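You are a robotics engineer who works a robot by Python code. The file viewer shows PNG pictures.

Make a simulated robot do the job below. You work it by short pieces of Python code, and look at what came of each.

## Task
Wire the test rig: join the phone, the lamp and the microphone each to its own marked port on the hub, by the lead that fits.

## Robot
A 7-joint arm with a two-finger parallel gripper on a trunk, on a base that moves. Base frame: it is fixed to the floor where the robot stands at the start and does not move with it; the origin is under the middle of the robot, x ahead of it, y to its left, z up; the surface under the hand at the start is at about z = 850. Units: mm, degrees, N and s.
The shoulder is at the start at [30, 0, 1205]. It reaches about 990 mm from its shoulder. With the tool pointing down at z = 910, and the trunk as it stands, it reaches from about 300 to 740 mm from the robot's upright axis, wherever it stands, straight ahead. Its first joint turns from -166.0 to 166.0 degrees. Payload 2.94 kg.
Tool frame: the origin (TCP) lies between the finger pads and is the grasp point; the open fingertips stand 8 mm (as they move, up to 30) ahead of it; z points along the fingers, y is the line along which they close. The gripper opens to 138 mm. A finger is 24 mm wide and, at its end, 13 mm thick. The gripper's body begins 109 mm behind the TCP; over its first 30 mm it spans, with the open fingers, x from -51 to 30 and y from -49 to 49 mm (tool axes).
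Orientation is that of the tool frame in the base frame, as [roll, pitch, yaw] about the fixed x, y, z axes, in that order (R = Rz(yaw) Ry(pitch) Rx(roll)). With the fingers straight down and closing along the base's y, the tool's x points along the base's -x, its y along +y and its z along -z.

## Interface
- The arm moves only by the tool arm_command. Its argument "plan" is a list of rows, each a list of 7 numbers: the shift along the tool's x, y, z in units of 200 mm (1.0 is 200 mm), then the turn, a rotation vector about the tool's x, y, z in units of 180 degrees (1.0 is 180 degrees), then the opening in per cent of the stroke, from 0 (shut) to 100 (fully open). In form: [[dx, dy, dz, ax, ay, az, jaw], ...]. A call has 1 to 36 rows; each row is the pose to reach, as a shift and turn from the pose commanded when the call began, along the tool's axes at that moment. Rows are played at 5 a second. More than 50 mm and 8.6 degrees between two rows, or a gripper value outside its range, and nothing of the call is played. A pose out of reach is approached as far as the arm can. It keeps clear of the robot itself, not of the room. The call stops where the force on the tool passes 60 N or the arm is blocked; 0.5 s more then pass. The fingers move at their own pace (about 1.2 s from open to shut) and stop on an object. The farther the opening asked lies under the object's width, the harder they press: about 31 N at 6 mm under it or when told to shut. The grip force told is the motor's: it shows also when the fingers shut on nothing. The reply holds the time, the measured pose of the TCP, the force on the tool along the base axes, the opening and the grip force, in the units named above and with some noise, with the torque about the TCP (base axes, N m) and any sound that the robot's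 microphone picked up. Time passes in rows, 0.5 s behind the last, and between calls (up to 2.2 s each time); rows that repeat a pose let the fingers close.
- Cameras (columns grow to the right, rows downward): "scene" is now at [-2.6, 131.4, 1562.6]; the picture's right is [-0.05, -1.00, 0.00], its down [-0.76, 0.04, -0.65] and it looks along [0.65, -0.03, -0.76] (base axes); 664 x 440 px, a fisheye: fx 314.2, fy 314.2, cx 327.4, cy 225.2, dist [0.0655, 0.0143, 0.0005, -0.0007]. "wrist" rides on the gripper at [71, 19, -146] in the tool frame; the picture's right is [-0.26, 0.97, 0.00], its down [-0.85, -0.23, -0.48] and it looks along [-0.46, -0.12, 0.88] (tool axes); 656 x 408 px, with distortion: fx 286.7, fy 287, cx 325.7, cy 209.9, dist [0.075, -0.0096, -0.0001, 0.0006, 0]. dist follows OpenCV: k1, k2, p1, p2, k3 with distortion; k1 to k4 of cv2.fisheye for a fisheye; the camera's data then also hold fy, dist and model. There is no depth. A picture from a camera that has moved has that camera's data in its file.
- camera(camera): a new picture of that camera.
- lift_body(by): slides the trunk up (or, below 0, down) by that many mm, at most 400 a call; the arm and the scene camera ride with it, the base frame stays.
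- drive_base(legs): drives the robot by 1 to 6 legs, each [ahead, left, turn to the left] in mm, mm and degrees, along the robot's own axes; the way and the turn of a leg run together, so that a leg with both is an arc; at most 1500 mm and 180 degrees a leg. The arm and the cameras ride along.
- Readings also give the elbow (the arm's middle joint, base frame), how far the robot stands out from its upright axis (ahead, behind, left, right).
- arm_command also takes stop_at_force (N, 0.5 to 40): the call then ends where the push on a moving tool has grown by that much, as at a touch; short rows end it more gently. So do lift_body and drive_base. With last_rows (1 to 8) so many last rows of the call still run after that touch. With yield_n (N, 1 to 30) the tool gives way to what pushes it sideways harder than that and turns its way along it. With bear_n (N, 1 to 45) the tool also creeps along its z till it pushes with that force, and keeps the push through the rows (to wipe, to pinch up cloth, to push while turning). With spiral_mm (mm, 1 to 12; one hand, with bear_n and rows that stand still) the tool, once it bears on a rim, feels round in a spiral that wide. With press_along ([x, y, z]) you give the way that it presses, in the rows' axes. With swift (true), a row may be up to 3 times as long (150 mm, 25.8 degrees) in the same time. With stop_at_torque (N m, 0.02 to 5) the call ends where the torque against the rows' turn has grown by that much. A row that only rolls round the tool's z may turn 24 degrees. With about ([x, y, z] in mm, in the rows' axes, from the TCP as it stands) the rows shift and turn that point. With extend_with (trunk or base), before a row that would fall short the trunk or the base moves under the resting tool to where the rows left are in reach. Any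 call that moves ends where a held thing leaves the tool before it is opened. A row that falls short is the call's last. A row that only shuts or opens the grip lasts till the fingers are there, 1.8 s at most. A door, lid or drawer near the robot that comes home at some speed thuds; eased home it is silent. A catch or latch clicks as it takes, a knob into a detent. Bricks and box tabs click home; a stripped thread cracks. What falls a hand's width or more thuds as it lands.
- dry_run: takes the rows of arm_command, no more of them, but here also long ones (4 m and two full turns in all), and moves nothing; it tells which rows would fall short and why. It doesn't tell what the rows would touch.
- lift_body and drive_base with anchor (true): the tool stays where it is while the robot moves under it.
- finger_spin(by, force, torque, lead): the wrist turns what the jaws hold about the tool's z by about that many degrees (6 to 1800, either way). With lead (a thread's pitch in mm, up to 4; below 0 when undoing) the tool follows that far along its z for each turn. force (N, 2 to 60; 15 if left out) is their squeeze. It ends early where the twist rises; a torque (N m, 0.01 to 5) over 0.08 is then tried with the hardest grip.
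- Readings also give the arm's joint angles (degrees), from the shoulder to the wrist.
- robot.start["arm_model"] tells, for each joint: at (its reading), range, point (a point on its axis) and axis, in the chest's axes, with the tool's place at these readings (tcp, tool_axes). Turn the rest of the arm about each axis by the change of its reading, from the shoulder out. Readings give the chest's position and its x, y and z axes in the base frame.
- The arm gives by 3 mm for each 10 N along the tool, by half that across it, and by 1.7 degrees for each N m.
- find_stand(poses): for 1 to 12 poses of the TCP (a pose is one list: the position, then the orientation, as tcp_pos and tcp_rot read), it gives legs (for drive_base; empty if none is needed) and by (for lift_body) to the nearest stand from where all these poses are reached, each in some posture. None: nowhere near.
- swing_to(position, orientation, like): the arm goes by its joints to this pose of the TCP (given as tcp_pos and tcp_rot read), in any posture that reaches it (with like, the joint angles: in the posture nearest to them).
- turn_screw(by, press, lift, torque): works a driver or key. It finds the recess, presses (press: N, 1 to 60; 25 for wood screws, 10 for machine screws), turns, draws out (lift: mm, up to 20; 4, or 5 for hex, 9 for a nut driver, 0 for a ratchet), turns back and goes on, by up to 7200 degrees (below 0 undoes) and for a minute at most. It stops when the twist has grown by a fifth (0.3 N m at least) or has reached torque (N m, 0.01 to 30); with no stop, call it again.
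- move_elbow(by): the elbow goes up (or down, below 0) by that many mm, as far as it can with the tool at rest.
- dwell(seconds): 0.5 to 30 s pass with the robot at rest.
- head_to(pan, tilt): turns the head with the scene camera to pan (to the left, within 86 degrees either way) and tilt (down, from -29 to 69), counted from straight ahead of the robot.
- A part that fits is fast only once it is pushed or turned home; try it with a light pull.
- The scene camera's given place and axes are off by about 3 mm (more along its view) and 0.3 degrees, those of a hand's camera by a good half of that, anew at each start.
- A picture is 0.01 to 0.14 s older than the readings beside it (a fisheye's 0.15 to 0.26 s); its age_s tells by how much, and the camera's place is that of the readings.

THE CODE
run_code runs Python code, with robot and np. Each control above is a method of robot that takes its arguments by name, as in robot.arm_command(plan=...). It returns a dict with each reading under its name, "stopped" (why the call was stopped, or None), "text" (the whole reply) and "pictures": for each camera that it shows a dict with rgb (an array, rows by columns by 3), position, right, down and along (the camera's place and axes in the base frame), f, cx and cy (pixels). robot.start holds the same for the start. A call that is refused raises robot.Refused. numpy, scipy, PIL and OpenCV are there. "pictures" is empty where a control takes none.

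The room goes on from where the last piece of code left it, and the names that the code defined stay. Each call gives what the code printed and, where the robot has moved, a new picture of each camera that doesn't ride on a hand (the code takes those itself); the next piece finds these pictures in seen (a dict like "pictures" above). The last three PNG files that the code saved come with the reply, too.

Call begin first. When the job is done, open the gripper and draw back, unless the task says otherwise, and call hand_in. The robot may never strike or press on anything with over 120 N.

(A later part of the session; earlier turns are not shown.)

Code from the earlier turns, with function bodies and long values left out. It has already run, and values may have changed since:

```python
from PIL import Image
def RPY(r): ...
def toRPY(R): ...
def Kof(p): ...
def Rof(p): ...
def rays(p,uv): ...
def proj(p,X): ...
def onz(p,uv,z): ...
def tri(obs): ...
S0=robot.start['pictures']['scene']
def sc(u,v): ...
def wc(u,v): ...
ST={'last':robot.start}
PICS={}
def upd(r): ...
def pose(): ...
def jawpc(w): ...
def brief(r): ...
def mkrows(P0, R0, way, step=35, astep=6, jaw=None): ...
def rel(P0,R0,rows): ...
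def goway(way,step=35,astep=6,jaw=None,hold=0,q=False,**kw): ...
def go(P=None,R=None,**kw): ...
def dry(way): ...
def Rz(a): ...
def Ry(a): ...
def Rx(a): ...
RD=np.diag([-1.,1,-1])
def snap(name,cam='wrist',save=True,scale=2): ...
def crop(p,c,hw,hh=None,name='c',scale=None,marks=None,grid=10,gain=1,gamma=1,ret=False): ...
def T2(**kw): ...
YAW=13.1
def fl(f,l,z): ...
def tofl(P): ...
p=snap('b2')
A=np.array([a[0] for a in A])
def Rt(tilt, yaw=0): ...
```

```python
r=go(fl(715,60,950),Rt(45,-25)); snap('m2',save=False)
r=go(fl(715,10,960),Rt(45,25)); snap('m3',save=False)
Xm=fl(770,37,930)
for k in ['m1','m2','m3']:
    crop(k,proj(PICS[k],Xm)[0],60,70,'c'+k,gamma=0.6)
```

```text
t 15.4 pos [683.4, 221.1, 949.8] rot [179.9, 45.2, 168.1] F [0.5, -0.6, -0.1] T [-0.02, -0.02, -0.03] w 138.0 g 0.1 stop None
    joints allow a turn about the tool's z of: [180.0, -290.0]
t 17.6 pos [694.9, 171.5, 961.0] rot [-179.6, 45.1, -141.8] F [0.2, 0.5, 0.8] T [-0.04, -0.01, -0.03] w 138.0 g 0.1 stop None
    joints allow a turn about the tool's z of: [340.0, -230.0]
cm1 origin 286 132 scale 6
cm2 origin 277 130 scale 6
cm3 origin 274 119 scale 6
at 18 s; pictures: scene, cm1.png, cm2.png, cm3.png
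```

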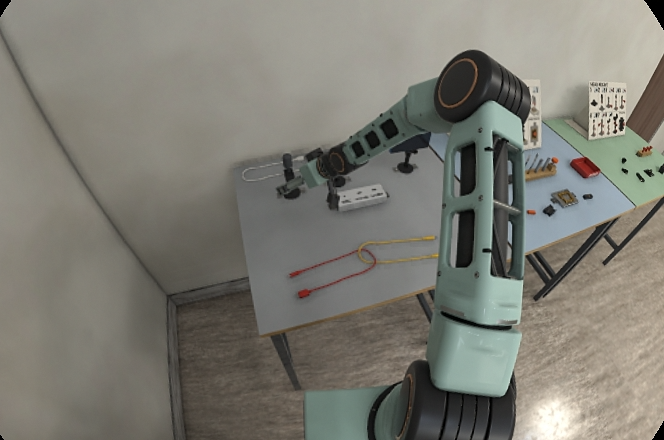

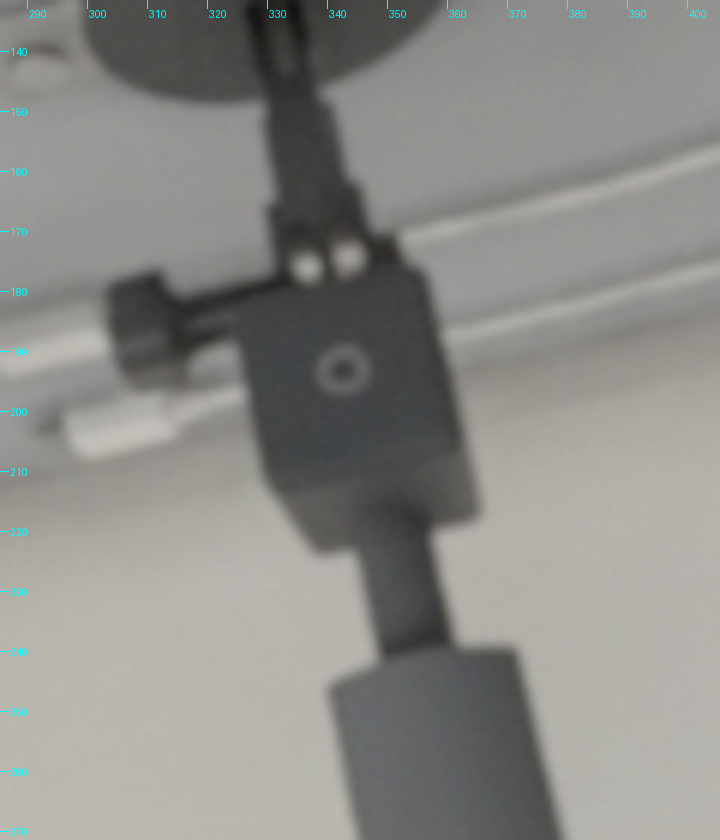

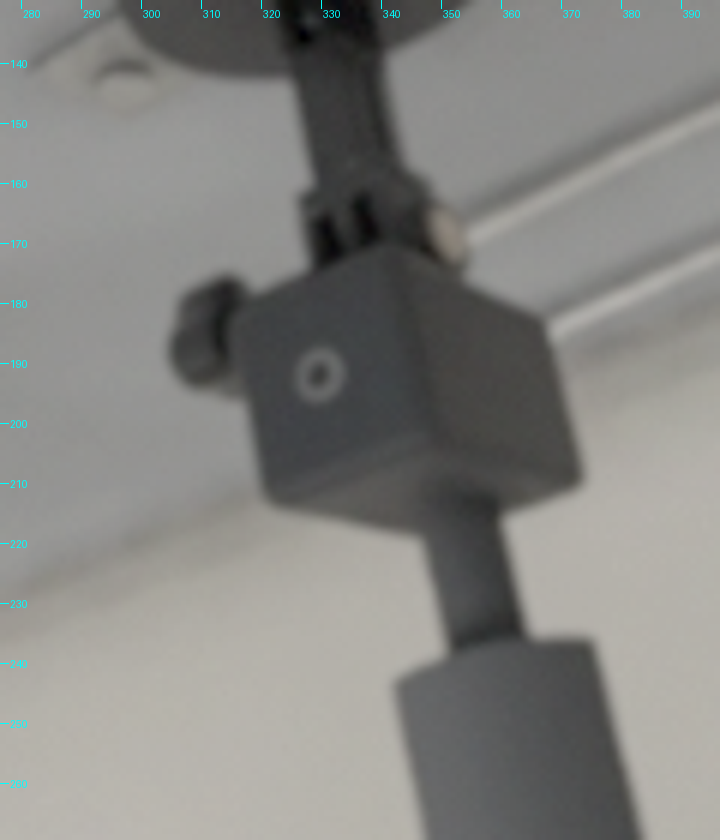

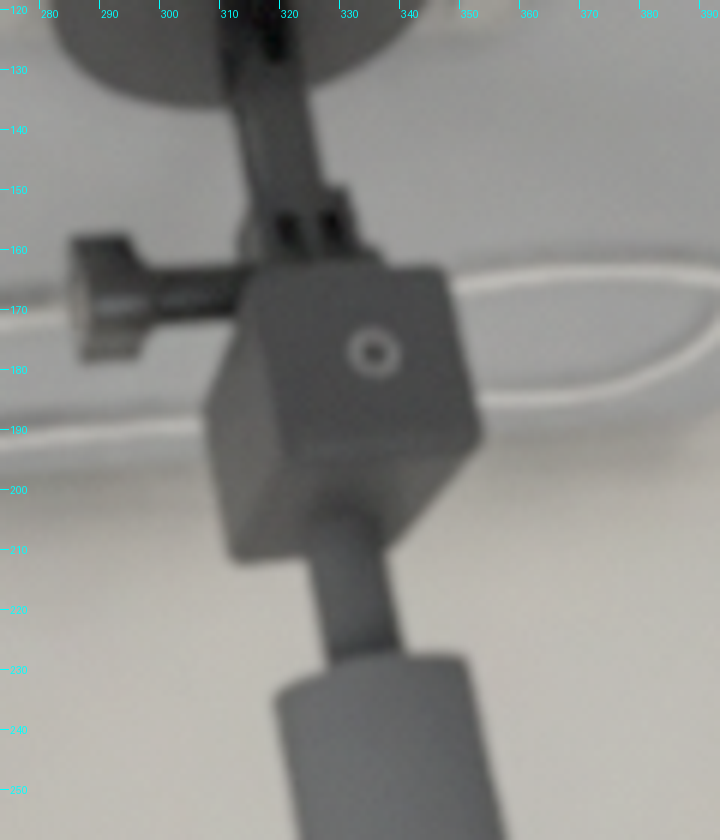

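```python
def cp(o,s,X,Y): return (o[0]+X/s-.5,o[1]+Y/s-.5)
def T(**kw):
    X,e=tri([(PICS[k],v) for k,v in kw.items()]); print(X.round(1),'fl',tofl(X).round(1),e); return X
o1,o2,o3=(286,132),(277,130),(274,119)
MICS=T(m1=cp(o1,6,343,370),m2=cp(o2,6,319,375),m3=cp(o3,6,374,352))
a=T(m1=cp(o1,6,236,308),m2=cp(o2,6,232,310),m3=cp(o3,6,250,266))
b=T(m1=cp(o1,6,425,265),m2=cp(o2,6,393,240),m3=cp(o3,6,445,265))
c=T(m1=cp(o1,6,465,450),m2=cp(o2,6,435,440),m3=cp(o3,6,485,438))
d=T(m1=cp(o1,6,270,490),m2=cp(o2,6,268,502),m3=cp(o3,6,290,455))
e=T(m1=cp(o1,6,483,520),m2=cp(o2,6,586,486))
f=T(m1=cp(o1,6,318,556),m3=cp(o3,6,232,565))
r=goway([(fl(650,0,1020),Rt(40,0)),(fl(660,-200,1020),Rt(40,-30)),(fl(730,-255,1000),Rt(45,-45))])
snap('p1')
```

```text
[732.6 208.4 924.8] fl [760.8  36.9 924.8] [[0.3, -0.5], [-0.4, -0.2], [-0.1, 0.8]]
[738.9 196.4 910.1] fl [764.1  23.8 910.1] [[-0.3, -1.4], [-0.1, 0.4], [0.2, 1.1]]
[731.6 222.  911.7] fl [762.9  50.4 911.7] [[0.0, -1.0], [-0.1, 0.5], [0.0, 0.6]]
[731.1 221.5 938.1] fl [762.3  50.1 938.1] [[0.1, -1.4], [-0.5, -0.2], [0.0, 1.7]]
[738.1 196.3 937.4] fl [763.4  23.9 937.4] [[0.2, -1.1], [-0.4, -0.0], [-0.0, 1.2]]
[772.1 231.2 938.3] fl [804.4  50.2 938.3] [[-0.0, -0.2], [0.0, 0.2]]
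[776.5 205.6 938.2] fl [802.9  24.3 938.2] [[-0.2, -0.4], [0.2, 0.5]]
t 20.9 pos [769.6, -83.4, 1000.4] rot [-179.9, 44.8, 148.3] F [0.2, -0.1, 0.9] T [-0.03, 0.0, 0.05] w 138.0 g 0.0 stop None
    joints allow a turn about the tool's z of: [180.0, -270.0]
at 21 s; pictures: scene, p1.png
```

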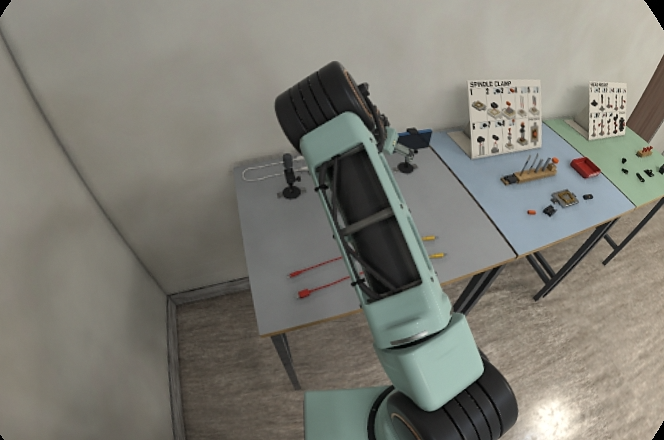

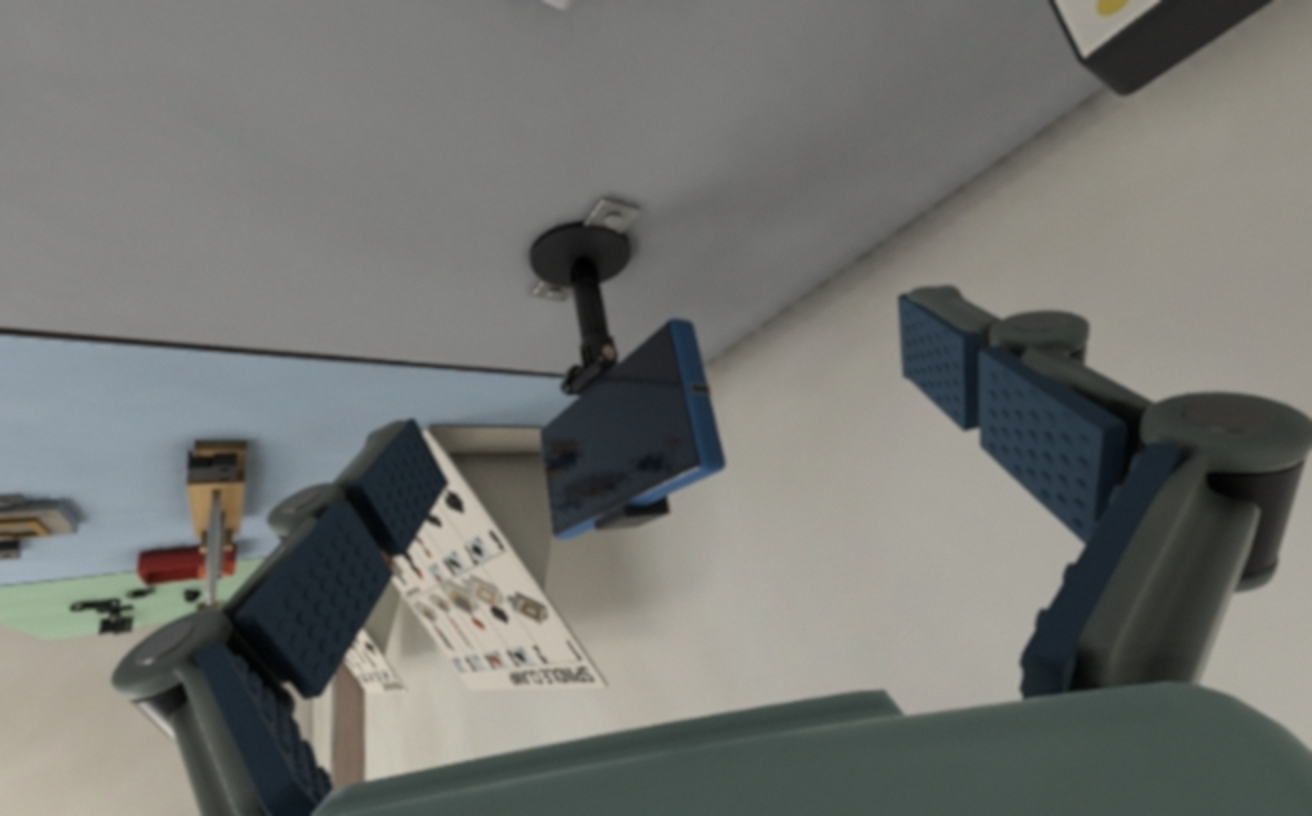

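```python
print(tofl(PICS['p1']['position']))
crop('p1',(345,197),45,55,'cp1',gamma=0.7)
dry([(fl(770,-270,1030),Rt(40,-80))])
r=goway([(fl(740,-255,1030),Rt(40,-55)),(fl(770,-270,1030),Rt(40,-80))])
print(r['joint angles'])
p=snap('p2'); print(tofl(p['position']))
crop('p2',proj(p,fl(793,-308,976))[0],45,55,'cp2',gamma=0.7)
```

```text
[ 635.77 -135.32 1053.8 ]
cp1 origin 300 142 scale 8
every row is in reach
t 22.9 pos [809.1, -87.3, 1030.7] rot [-179.9, 39.9, 114.0] F [-0.3, 0.0, 0.7] T [-0.05, 0.0, -0.02] w 138.0 g 0.5 stop None
    joints allow a turn about the tool's z of: [100.0, -240.0]
[-10.0, 82.9, -46.4, 11.8, 8.1, 74.8, 73.0]
[ 759.2  -119.38 1097.3 ]
cp2 origin 300 98 scale 8
at 23 s; pictures: scene, cp1.png, p2.png, cp2.png
```

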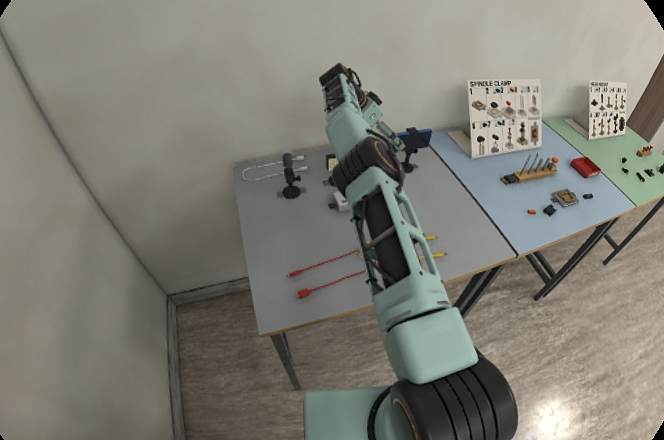

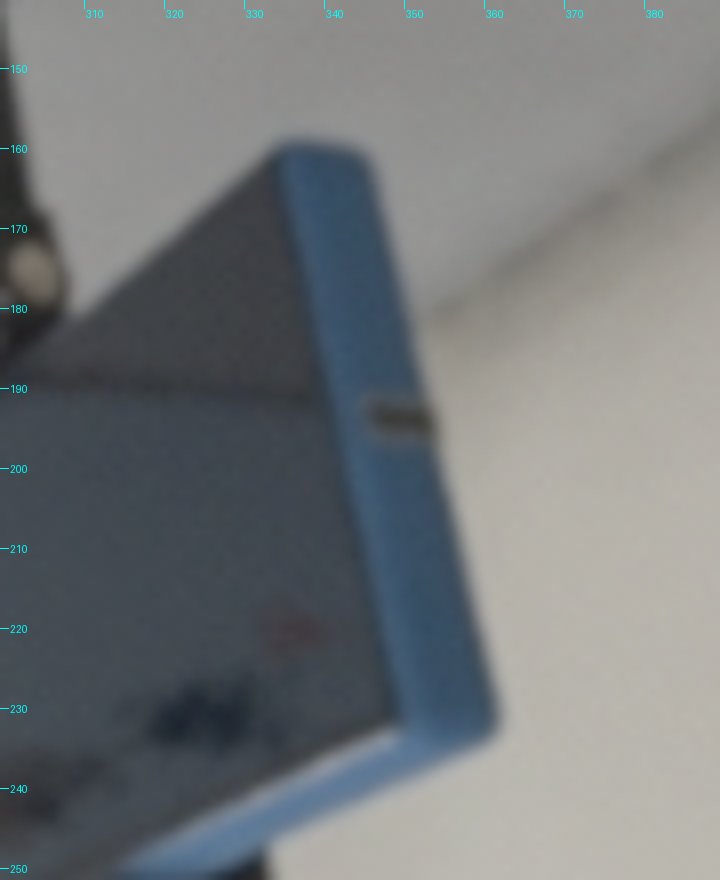

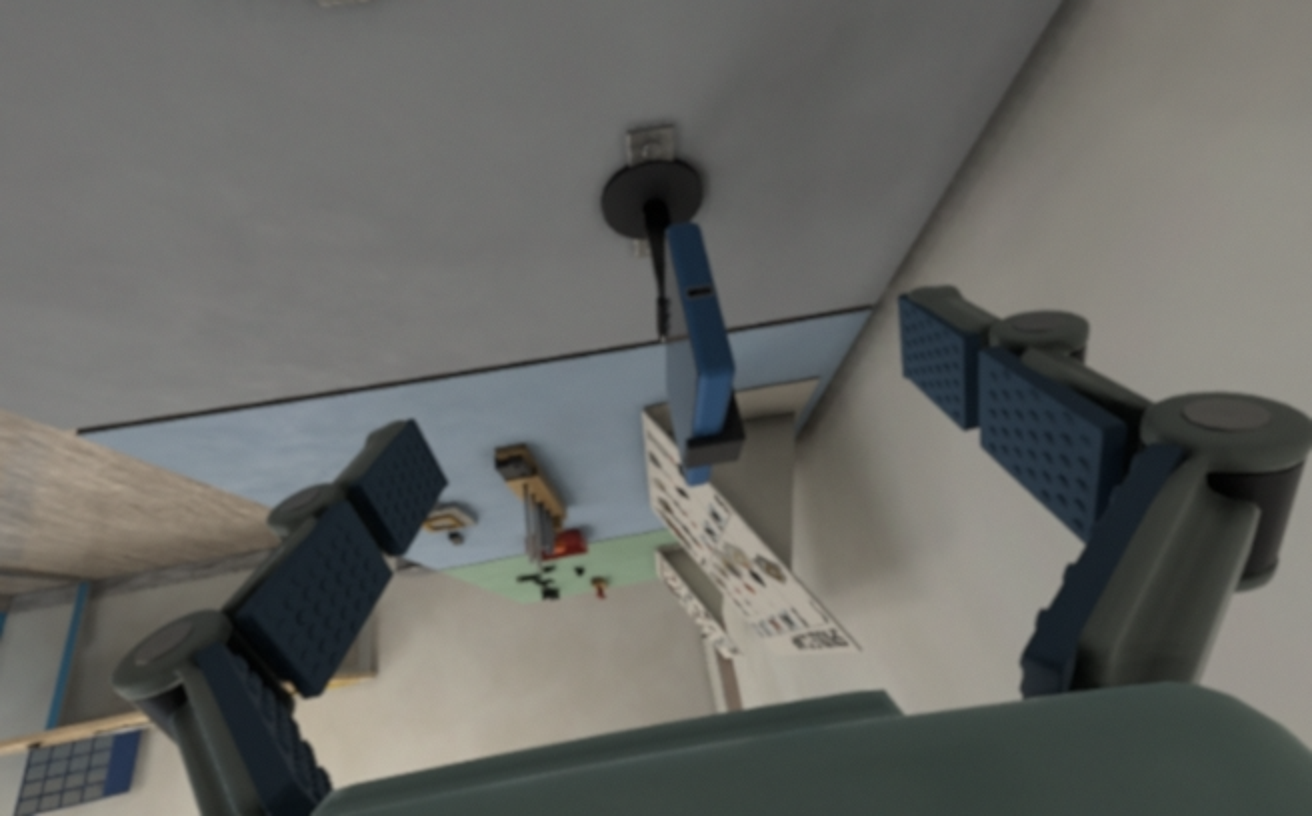

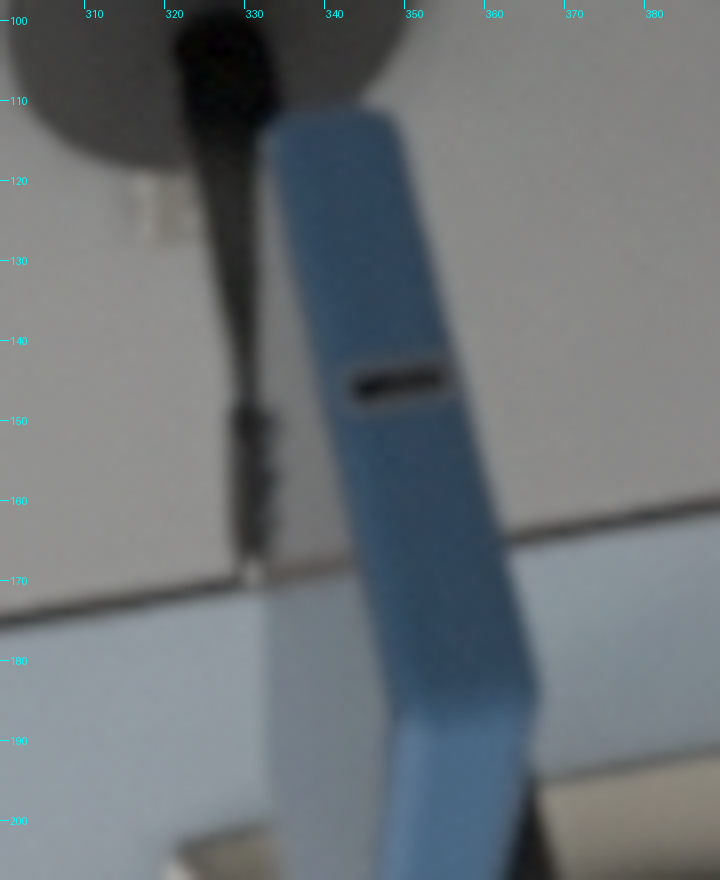

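```python
PHS=T(p1=cp((300,142),8,398,417),p2=cp((300,98),8,400,384))
T(p1=cp((300,142),8,280,145),p2=cp((300,98),8,262,135));T(p1=cp((300,142),8,403,725),p2=cp((300,98),8,395,715))
r=goway([(fl(740,-255,1040),Rt(35,-50)),(fl(700,-165,1040),Rt(10,0)),(fl(715,-165,1000),Rt(0,0))])
snap('h1')
r=goway([(fl(695,-165,935),Rt(0,0))])
p=snap('h2')
crop('h2',proj(p,fl(692,-165,883))[0],130,70,'ch2',gamma=0.8)
```

```text
[ 846.9 -119.4  969.5] fl [ 797.8 -308.3  969.5] [[-0.0, 0.0], [-0.0, -0.0]]
[ 839.5 -121.9  936.9] fl [ 790.  -309.   936.9] [[-0.0, 0.0], [-0.0, -0.1]]
[ 840.2 -122.8 1003.9] fl [ 790.5 -310.  1003.9] [[-0.0, 0.1], [-0.0, -0.1]]
t 27.1 pos [731.6, 2.1, 1000.3] rot [-179.8, -0.1, -165.9] F [0.3, 0.2, -0.1] T [0.02, 0.01, 0.0] w 138.0 g 0.1 stop None
    joints allow a turn about the tool's z of: [190.0, -160.0]
t 28.0 pos [712.0, -1.9, 933.9] rot [-179.9, 0.0, -166.0] F [0.3, -0.5, -0.3] T [0.02, -0.04, -0.06] w 138.0 g 0.1 stop None
    joints allow a turn about the tool's z of: [200.0, -170.0]
ch2 origin 192 99 scale 4
at 28 s; pictures: scene, h1.png, h2.png, ch2.png
```

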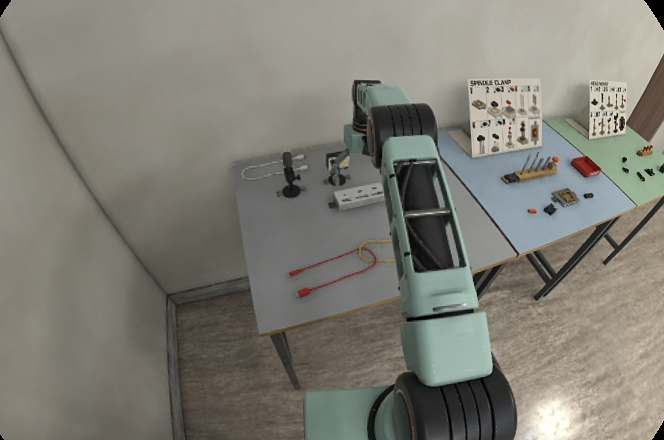

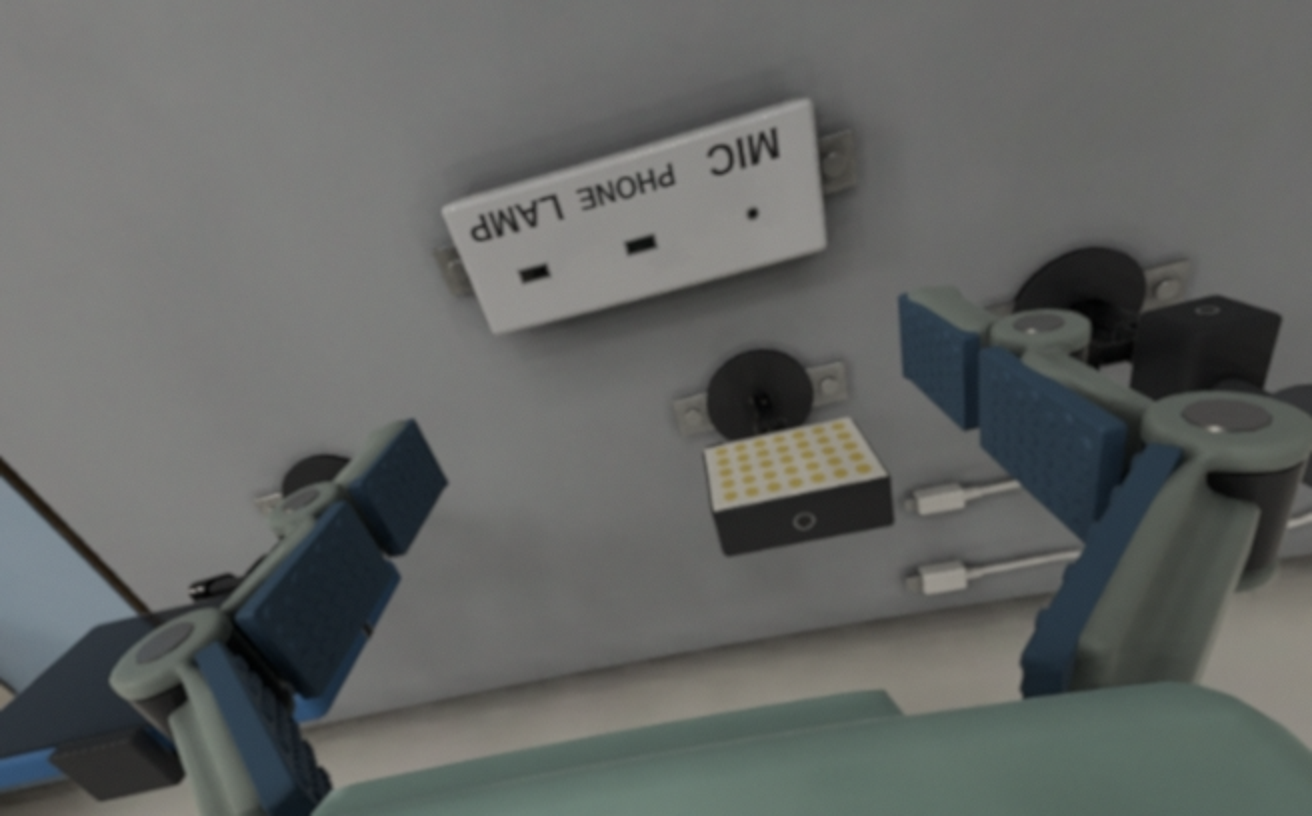

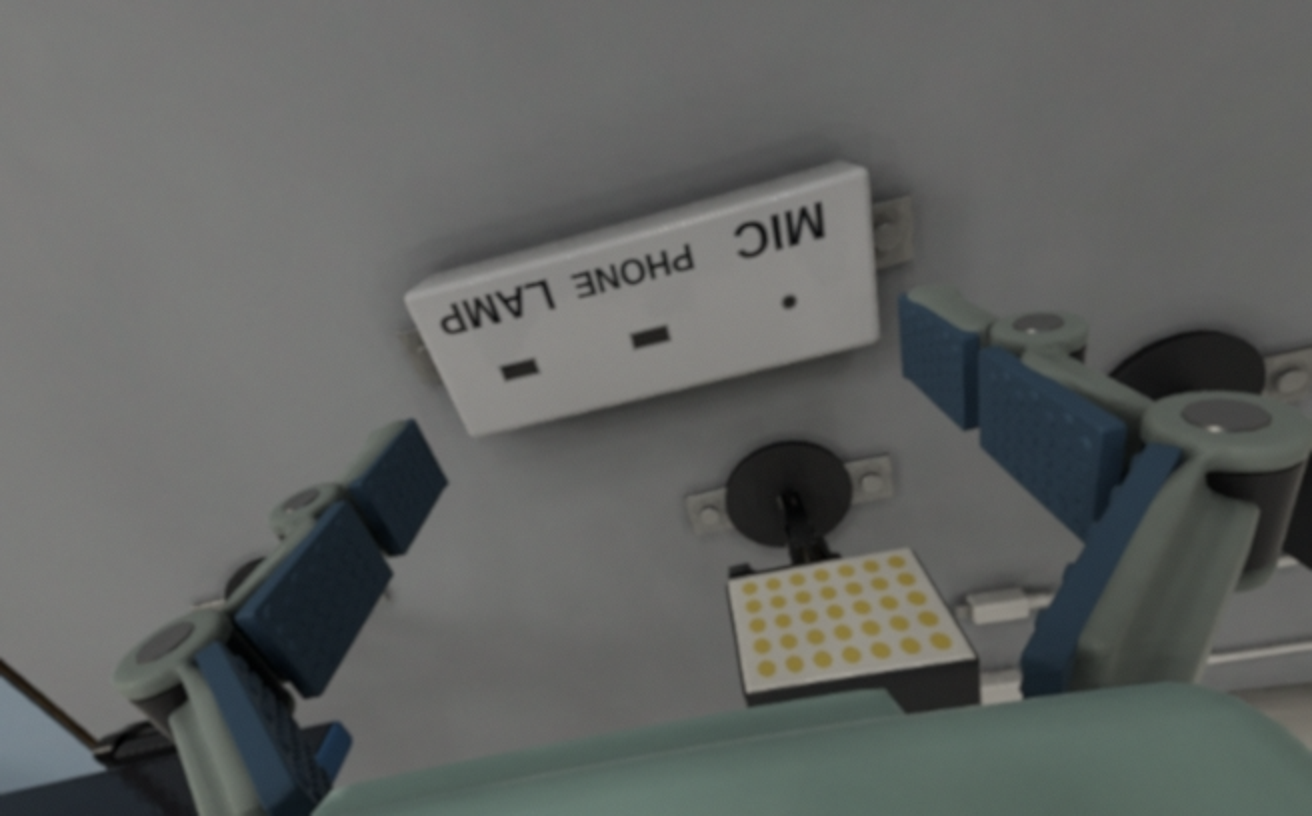

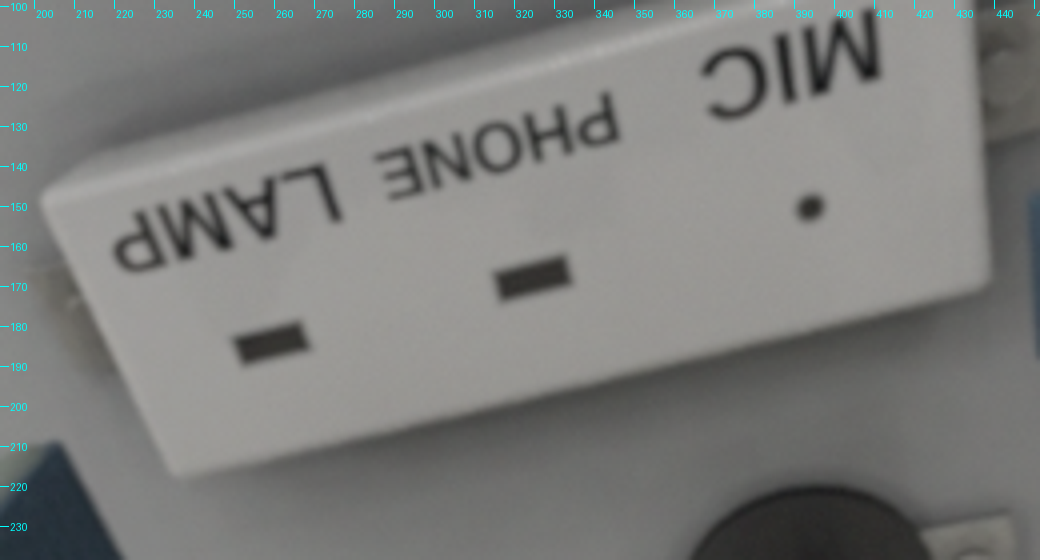

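```python
print(r['text'])
def sync():
    ST['cmd']=pose()
print('floor corner',tofl(onz(S0,[(177,305),(298,389),(430,345),(185,438),(250,292)],0)))
print('table',tofl(onz(S0,[(259,335),(233,166)],855)))
sync()
r=goway([(fl(680,-200,960),Rt(0,-20)),(fl(680,-280,940),Rt(0,-90)),(fl(675,-275,905),Rt(0,-90))],jaw=60)
p=snap('h3');print(tofl(p['position']))
crop('h3',proj(p,fl(692,-190,883))[0],50,70,'ch3',gamma=0.5)
```

```text
t: 28.0
tcp_pos: [712.0, -1.9, 933.9]
tcp_rot: [-179.9, 0.0, -166.0]
force: [0.3, -0.5, -0.3]
ft_torque: [0.02, -0.04, -0.06]
width: 138.0
grasp_force: 0.1
joint angles: [-1.8, 67.2, -5.1, 45.3, 5.0, 67.6, -16.1]
elbow: [373.8, 8.0, 1306.7]
joints allow a turn about the tool's z of: [200.0, -170.0]
trunk travel left (down, up): [-421.0, 32.0]
robot x, y, heading: [-3.9, 3.6, -0.2]
stands out: [765.0, 283.0, 283.0, 283.0]
chest position: [0.7, 0.8, 1200.1]
chest axes: [[1.0, 0.0, 0.0001], [0.0, 1.0, 0.0], [-0.0001, 0.0, 1.0]]
head pan, tilt: [-2.7, 49.5]
floor corner [[ 967.07  761.02    0.  ]
 [ 361.16  180.08    0.  ]
 [ 379.59 -525.03    0.  ]
 [ 236.85  759.3     0.  ]
 [ 952.33  323.61    0.  ]]
table [[324.72 212.58 855.  ]
 [979.52 220.63 855.  ]]
t 32.0 pos [720.2, -116.1, 905.2] rot [179.8, -0.1, 103.2] F [-0.5, 0.0, 0.2] T [0.04, -0.04, 0.0] w 82.3 g 0.0 stop None
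    joints allow a turn about the tool's z of: [110.0, -240.0]
[ 694.62 -206.3  1050.1 ]
ch3 origin 261 -56 scale 6
at 32 s; pictures: scene, h3.png, ch3.png
```

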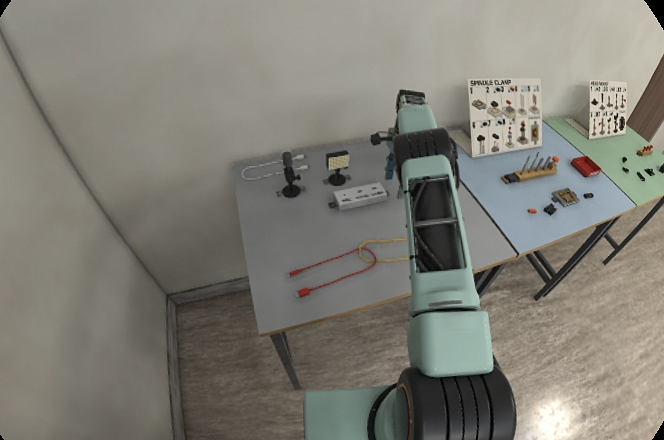

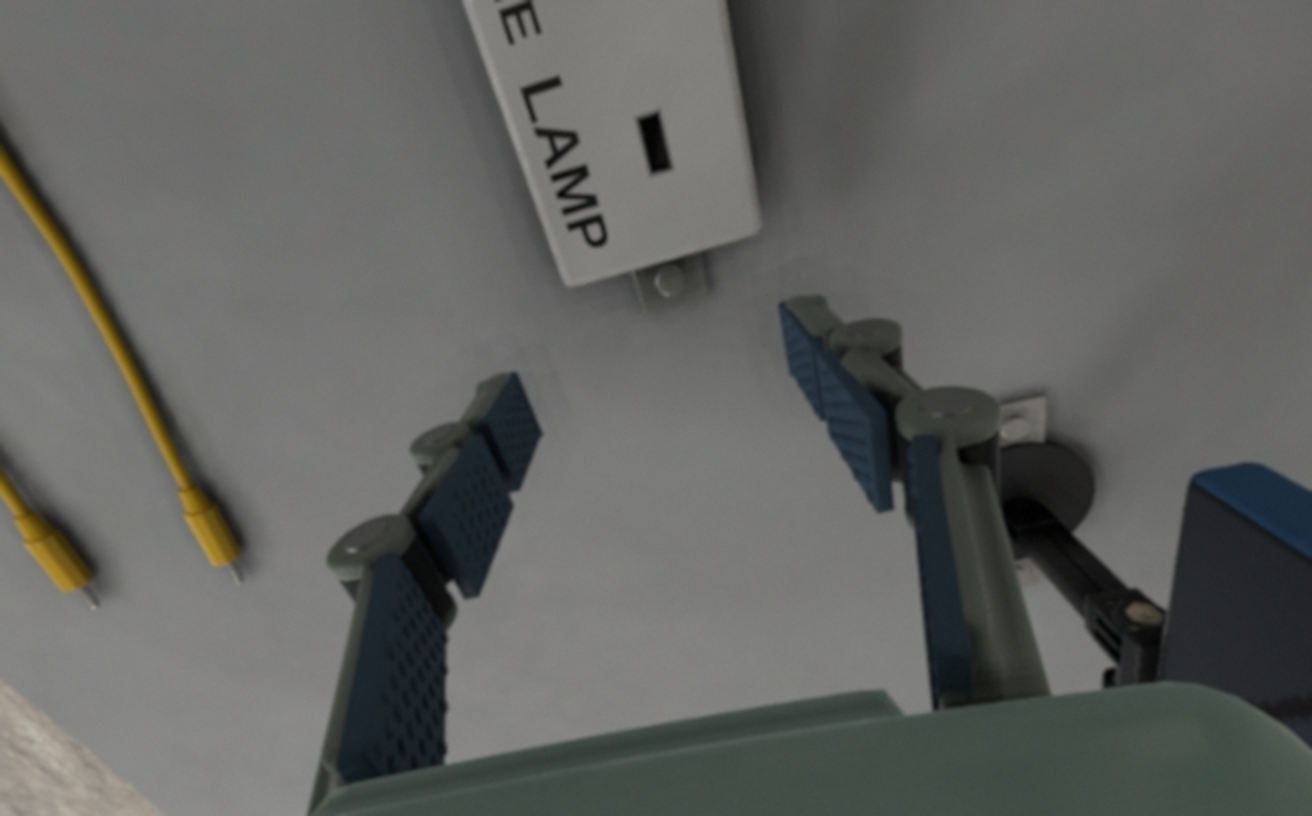

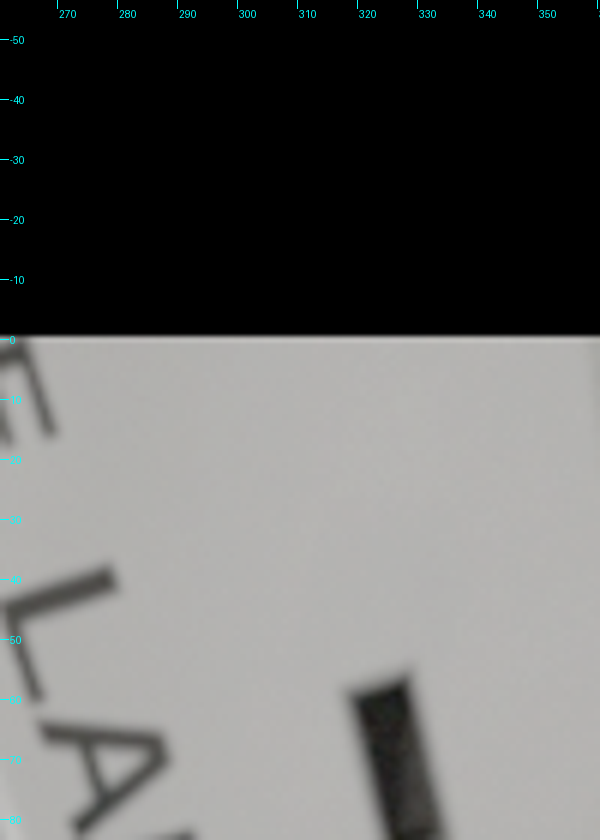

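```python
def snapn(name,n=6):
    ps=[robot.camera(camera='wrist')['pictures']['wrist'] for i in range(n)]
    p=dict(ps[-1]); p['rgb']=np.mean([q['rgb'].astype(float) for q in ps],0).round().astype(np.uint8)
    for k in ('position','right','down','along'): p[k]=np.mean([q[k] for q in ps],0)
    p['tcp']=pose(); p['width']=ST['last']['width']; PICS[name]=p
    return p
def save(name,scale=2,rot=False):
    a=PICS[name]['rgb']; im=Image.fromarray(a).resize((a.shape[1]*scale,a.shape[0]*scale),Image.BICUBIC)
    im.save(name+'.png')
def side(ims,name):
    W=sum(i.width for i in ims)+4*len(ims);H=max(i.height for i in ims); o=Image.new('RGB',(W,H));x=0
    for i in ims: o.paste(i,(x,0)); x+=i.width+4
    o.save(name+'.png')
p=snapn('h3'); i1=crop('h3',(327,71),22,25,scale=12,gain=3,gamma=0.7,ret=True)
r=go(fl(675,-235,925),Rt(0,-90))
p=snapn('h4'); c=proj(p,fl(693,-166,883))[0];print(c); i2=crop('h4',c,22,25,scale=12,gain=3,gamma=0.7,ret=True)
side([i1,i2],'c'); save('h4')
```

```text
t 32.7 pos [711.8, -78.0, 925.8] rot [179.7, 0.0, 103.2] F [-0.5, -0.2, 0.5] T [-0.04, -0.04, 0.03] w 82.3 g 0.1 stop None
    joints allow a turn about the tool's z of: [120.0, -250.0]
[324.35  53.42]
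at 33 s; pictures: scene, c.png, h4.png
```

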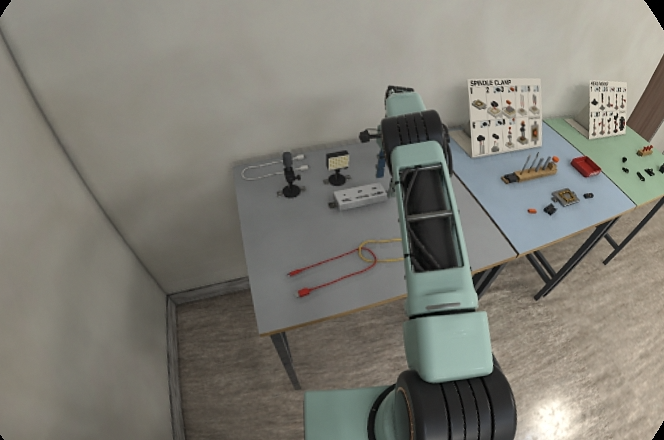

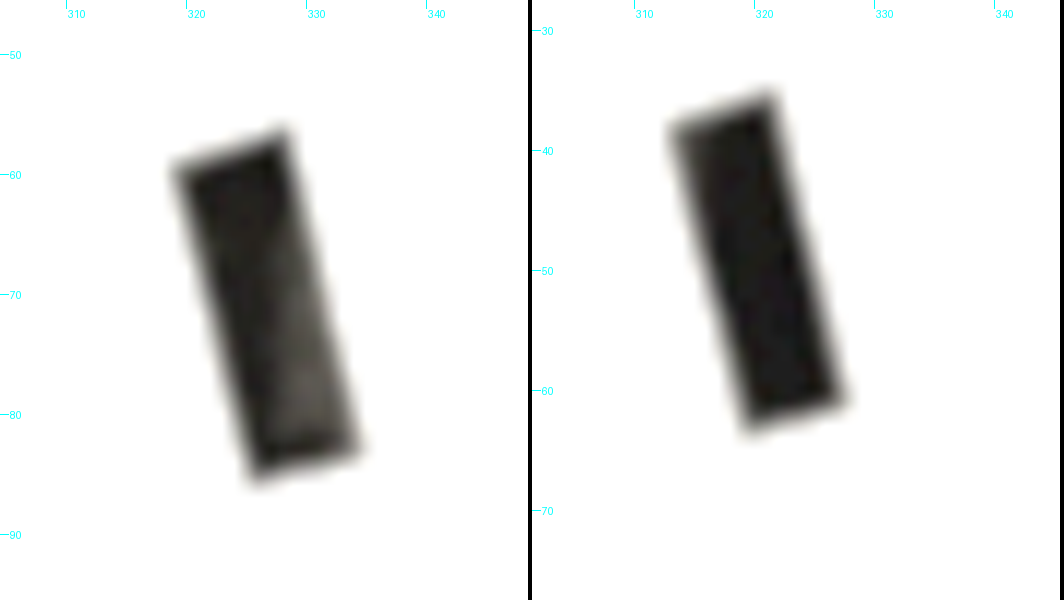

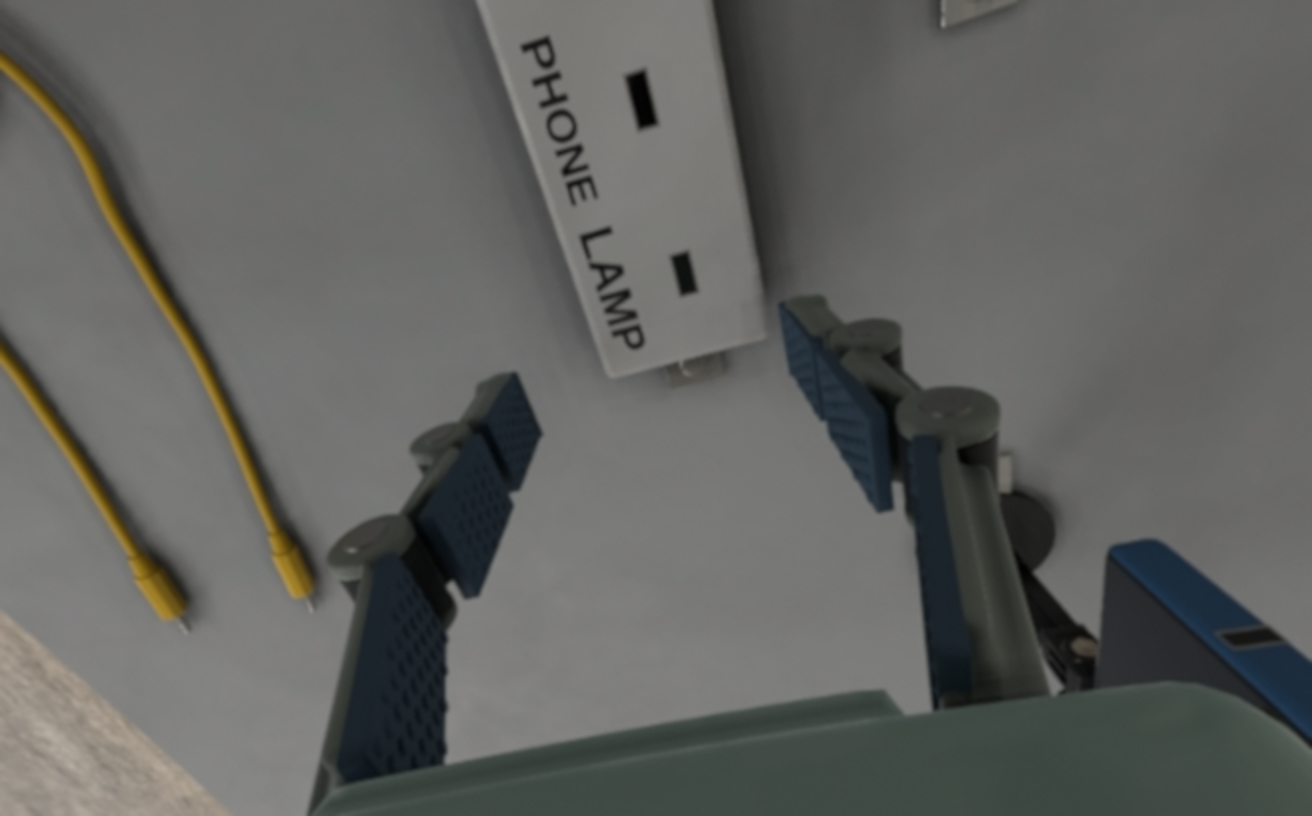

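```python
r=goway([(fl(660,-235,1000),Rt(0,-90)),(fl(420,-60,1000),Rt(0,-90)),(fl(380,-20,1000),Rt(15,-150))])
print(r['joint angles'])
snap('r1')
```

```text
t 37.7 pos [374.6, 63.1, 1003.0] rot [179.9, 14.8, 43.1] F [-0.5, -0.3, -0.2] T [0.01, -0.03, -0.03] w 82.3 g 0.1 stop None
    joints allow a turn about the tool's z of: [80.0, -360.0]
[-49.8, 27.9, -40.4, 119.9, 12.5, 51.7, 138.9]
at 38 s; pictures: scene, r1.png
```

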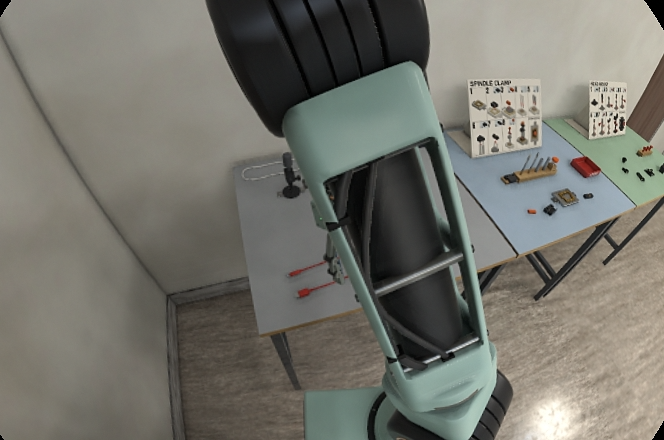

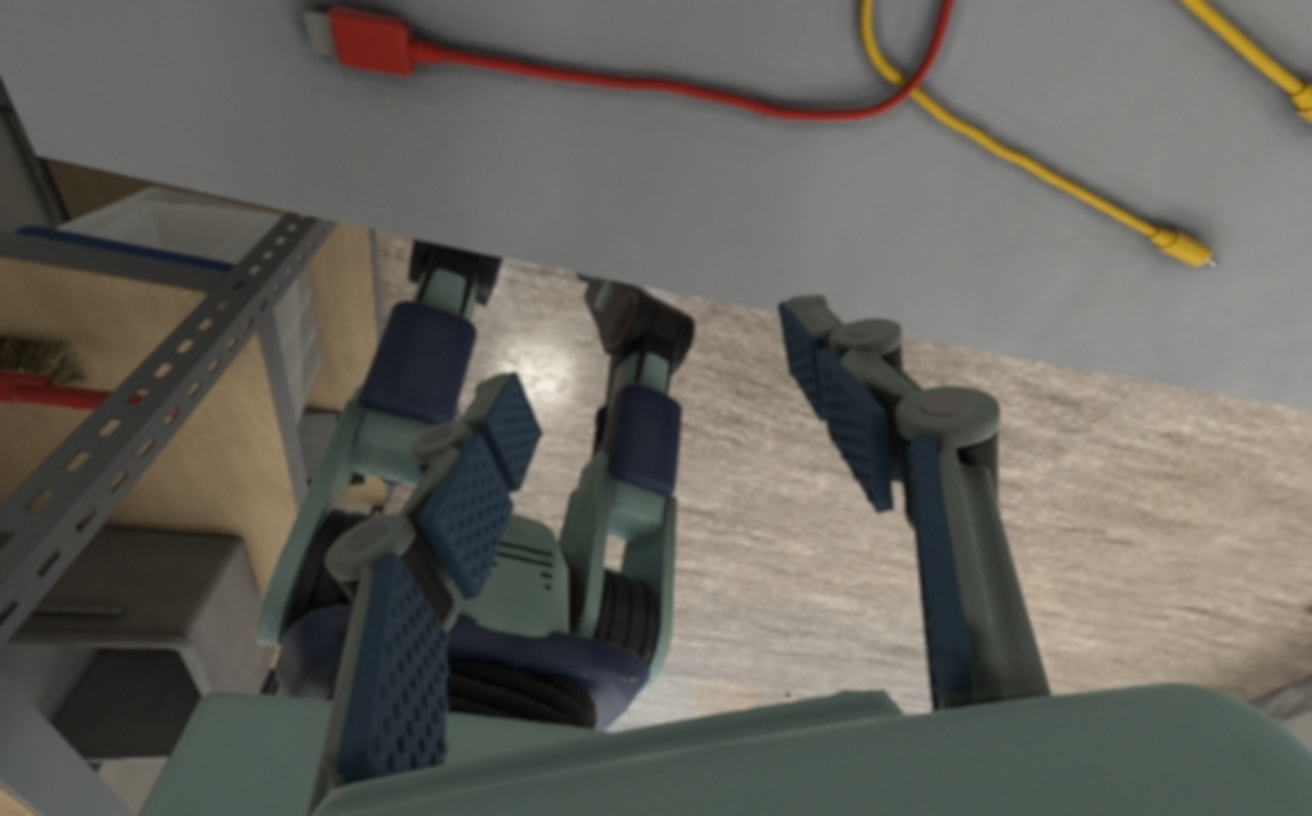

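```python
r=goway([(fl(420,-60,1050),Rt(0,-90)),(fl(480,-100,1080),Rt(0,0))])
print(r['joint angles'])
r=upd(robot.head_to(pan=75,tilt=45)); PICS['sl']=r['pictures']['scene'] if r['pictures'] else robot.camera(camera='scene')['pictures']['scene']; save('sl')
r=upd(robot.head_to(pan=-60,tilt=55)); PICS['sr']=r['pictures']['scene'] if r['pictures'] else robot.camera(camera='scene')['pictures']['scene']; save('sr')
r=upd(robot.head_to(pan=5,tilt=50))
def pl(P,R): return [float(x) for x in list(P)+list(toRPY(R))]
for n,ps in [('whiteA',[pl(fl(954,-30,880),Rt(45,-90))]),('whiteC',[pl(fl(886,-30,880),Rt(20,-90))]),('phone',[pl(fl(798,-290,990),Rt(15,-90))]),('mic',[pl(fl(750,37,945),Rt(15,0))]),('bend',[pl(fl(920,180,875),Rt(45,0))])]:
    print(n,robot.find_stand(poses=ps)['text'])
```

```text
t 43.3 pos [490.4, 7.9, 1080.6] rot [179.8, 0.2, -166.6] F [0.9, 0.1, 0.9] T [0.02, -0.02, -0.03] w 82.3 g 0.1 stop None
    joints allow a turn about the tool's z of: [230.0, -170.0]
[-10.7, 20.3, -11.9, 105.6, 5.2, 54.5, -16.9]
whiteA legs: [[450.0, -75.0, 0.0], [0.0, 0.0, 60.0]]
by: -300.0
whiteC legs: [[375.0, -75.0, 0.0], [0.0, 0.0, 15.0]]
by: -300.0
phone legs: [[225.0, -75.0, 0.0], [0.0, 0.0, 15.0]]
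by: 0.0
mic legs: [[75.0, 0.0, 0.0]]
by: 0.0
bend legs: [[300.0, -75.0, 0.0]]
by: -300.0
at 49 s; pictures: scene, sl.png, sr.png
```

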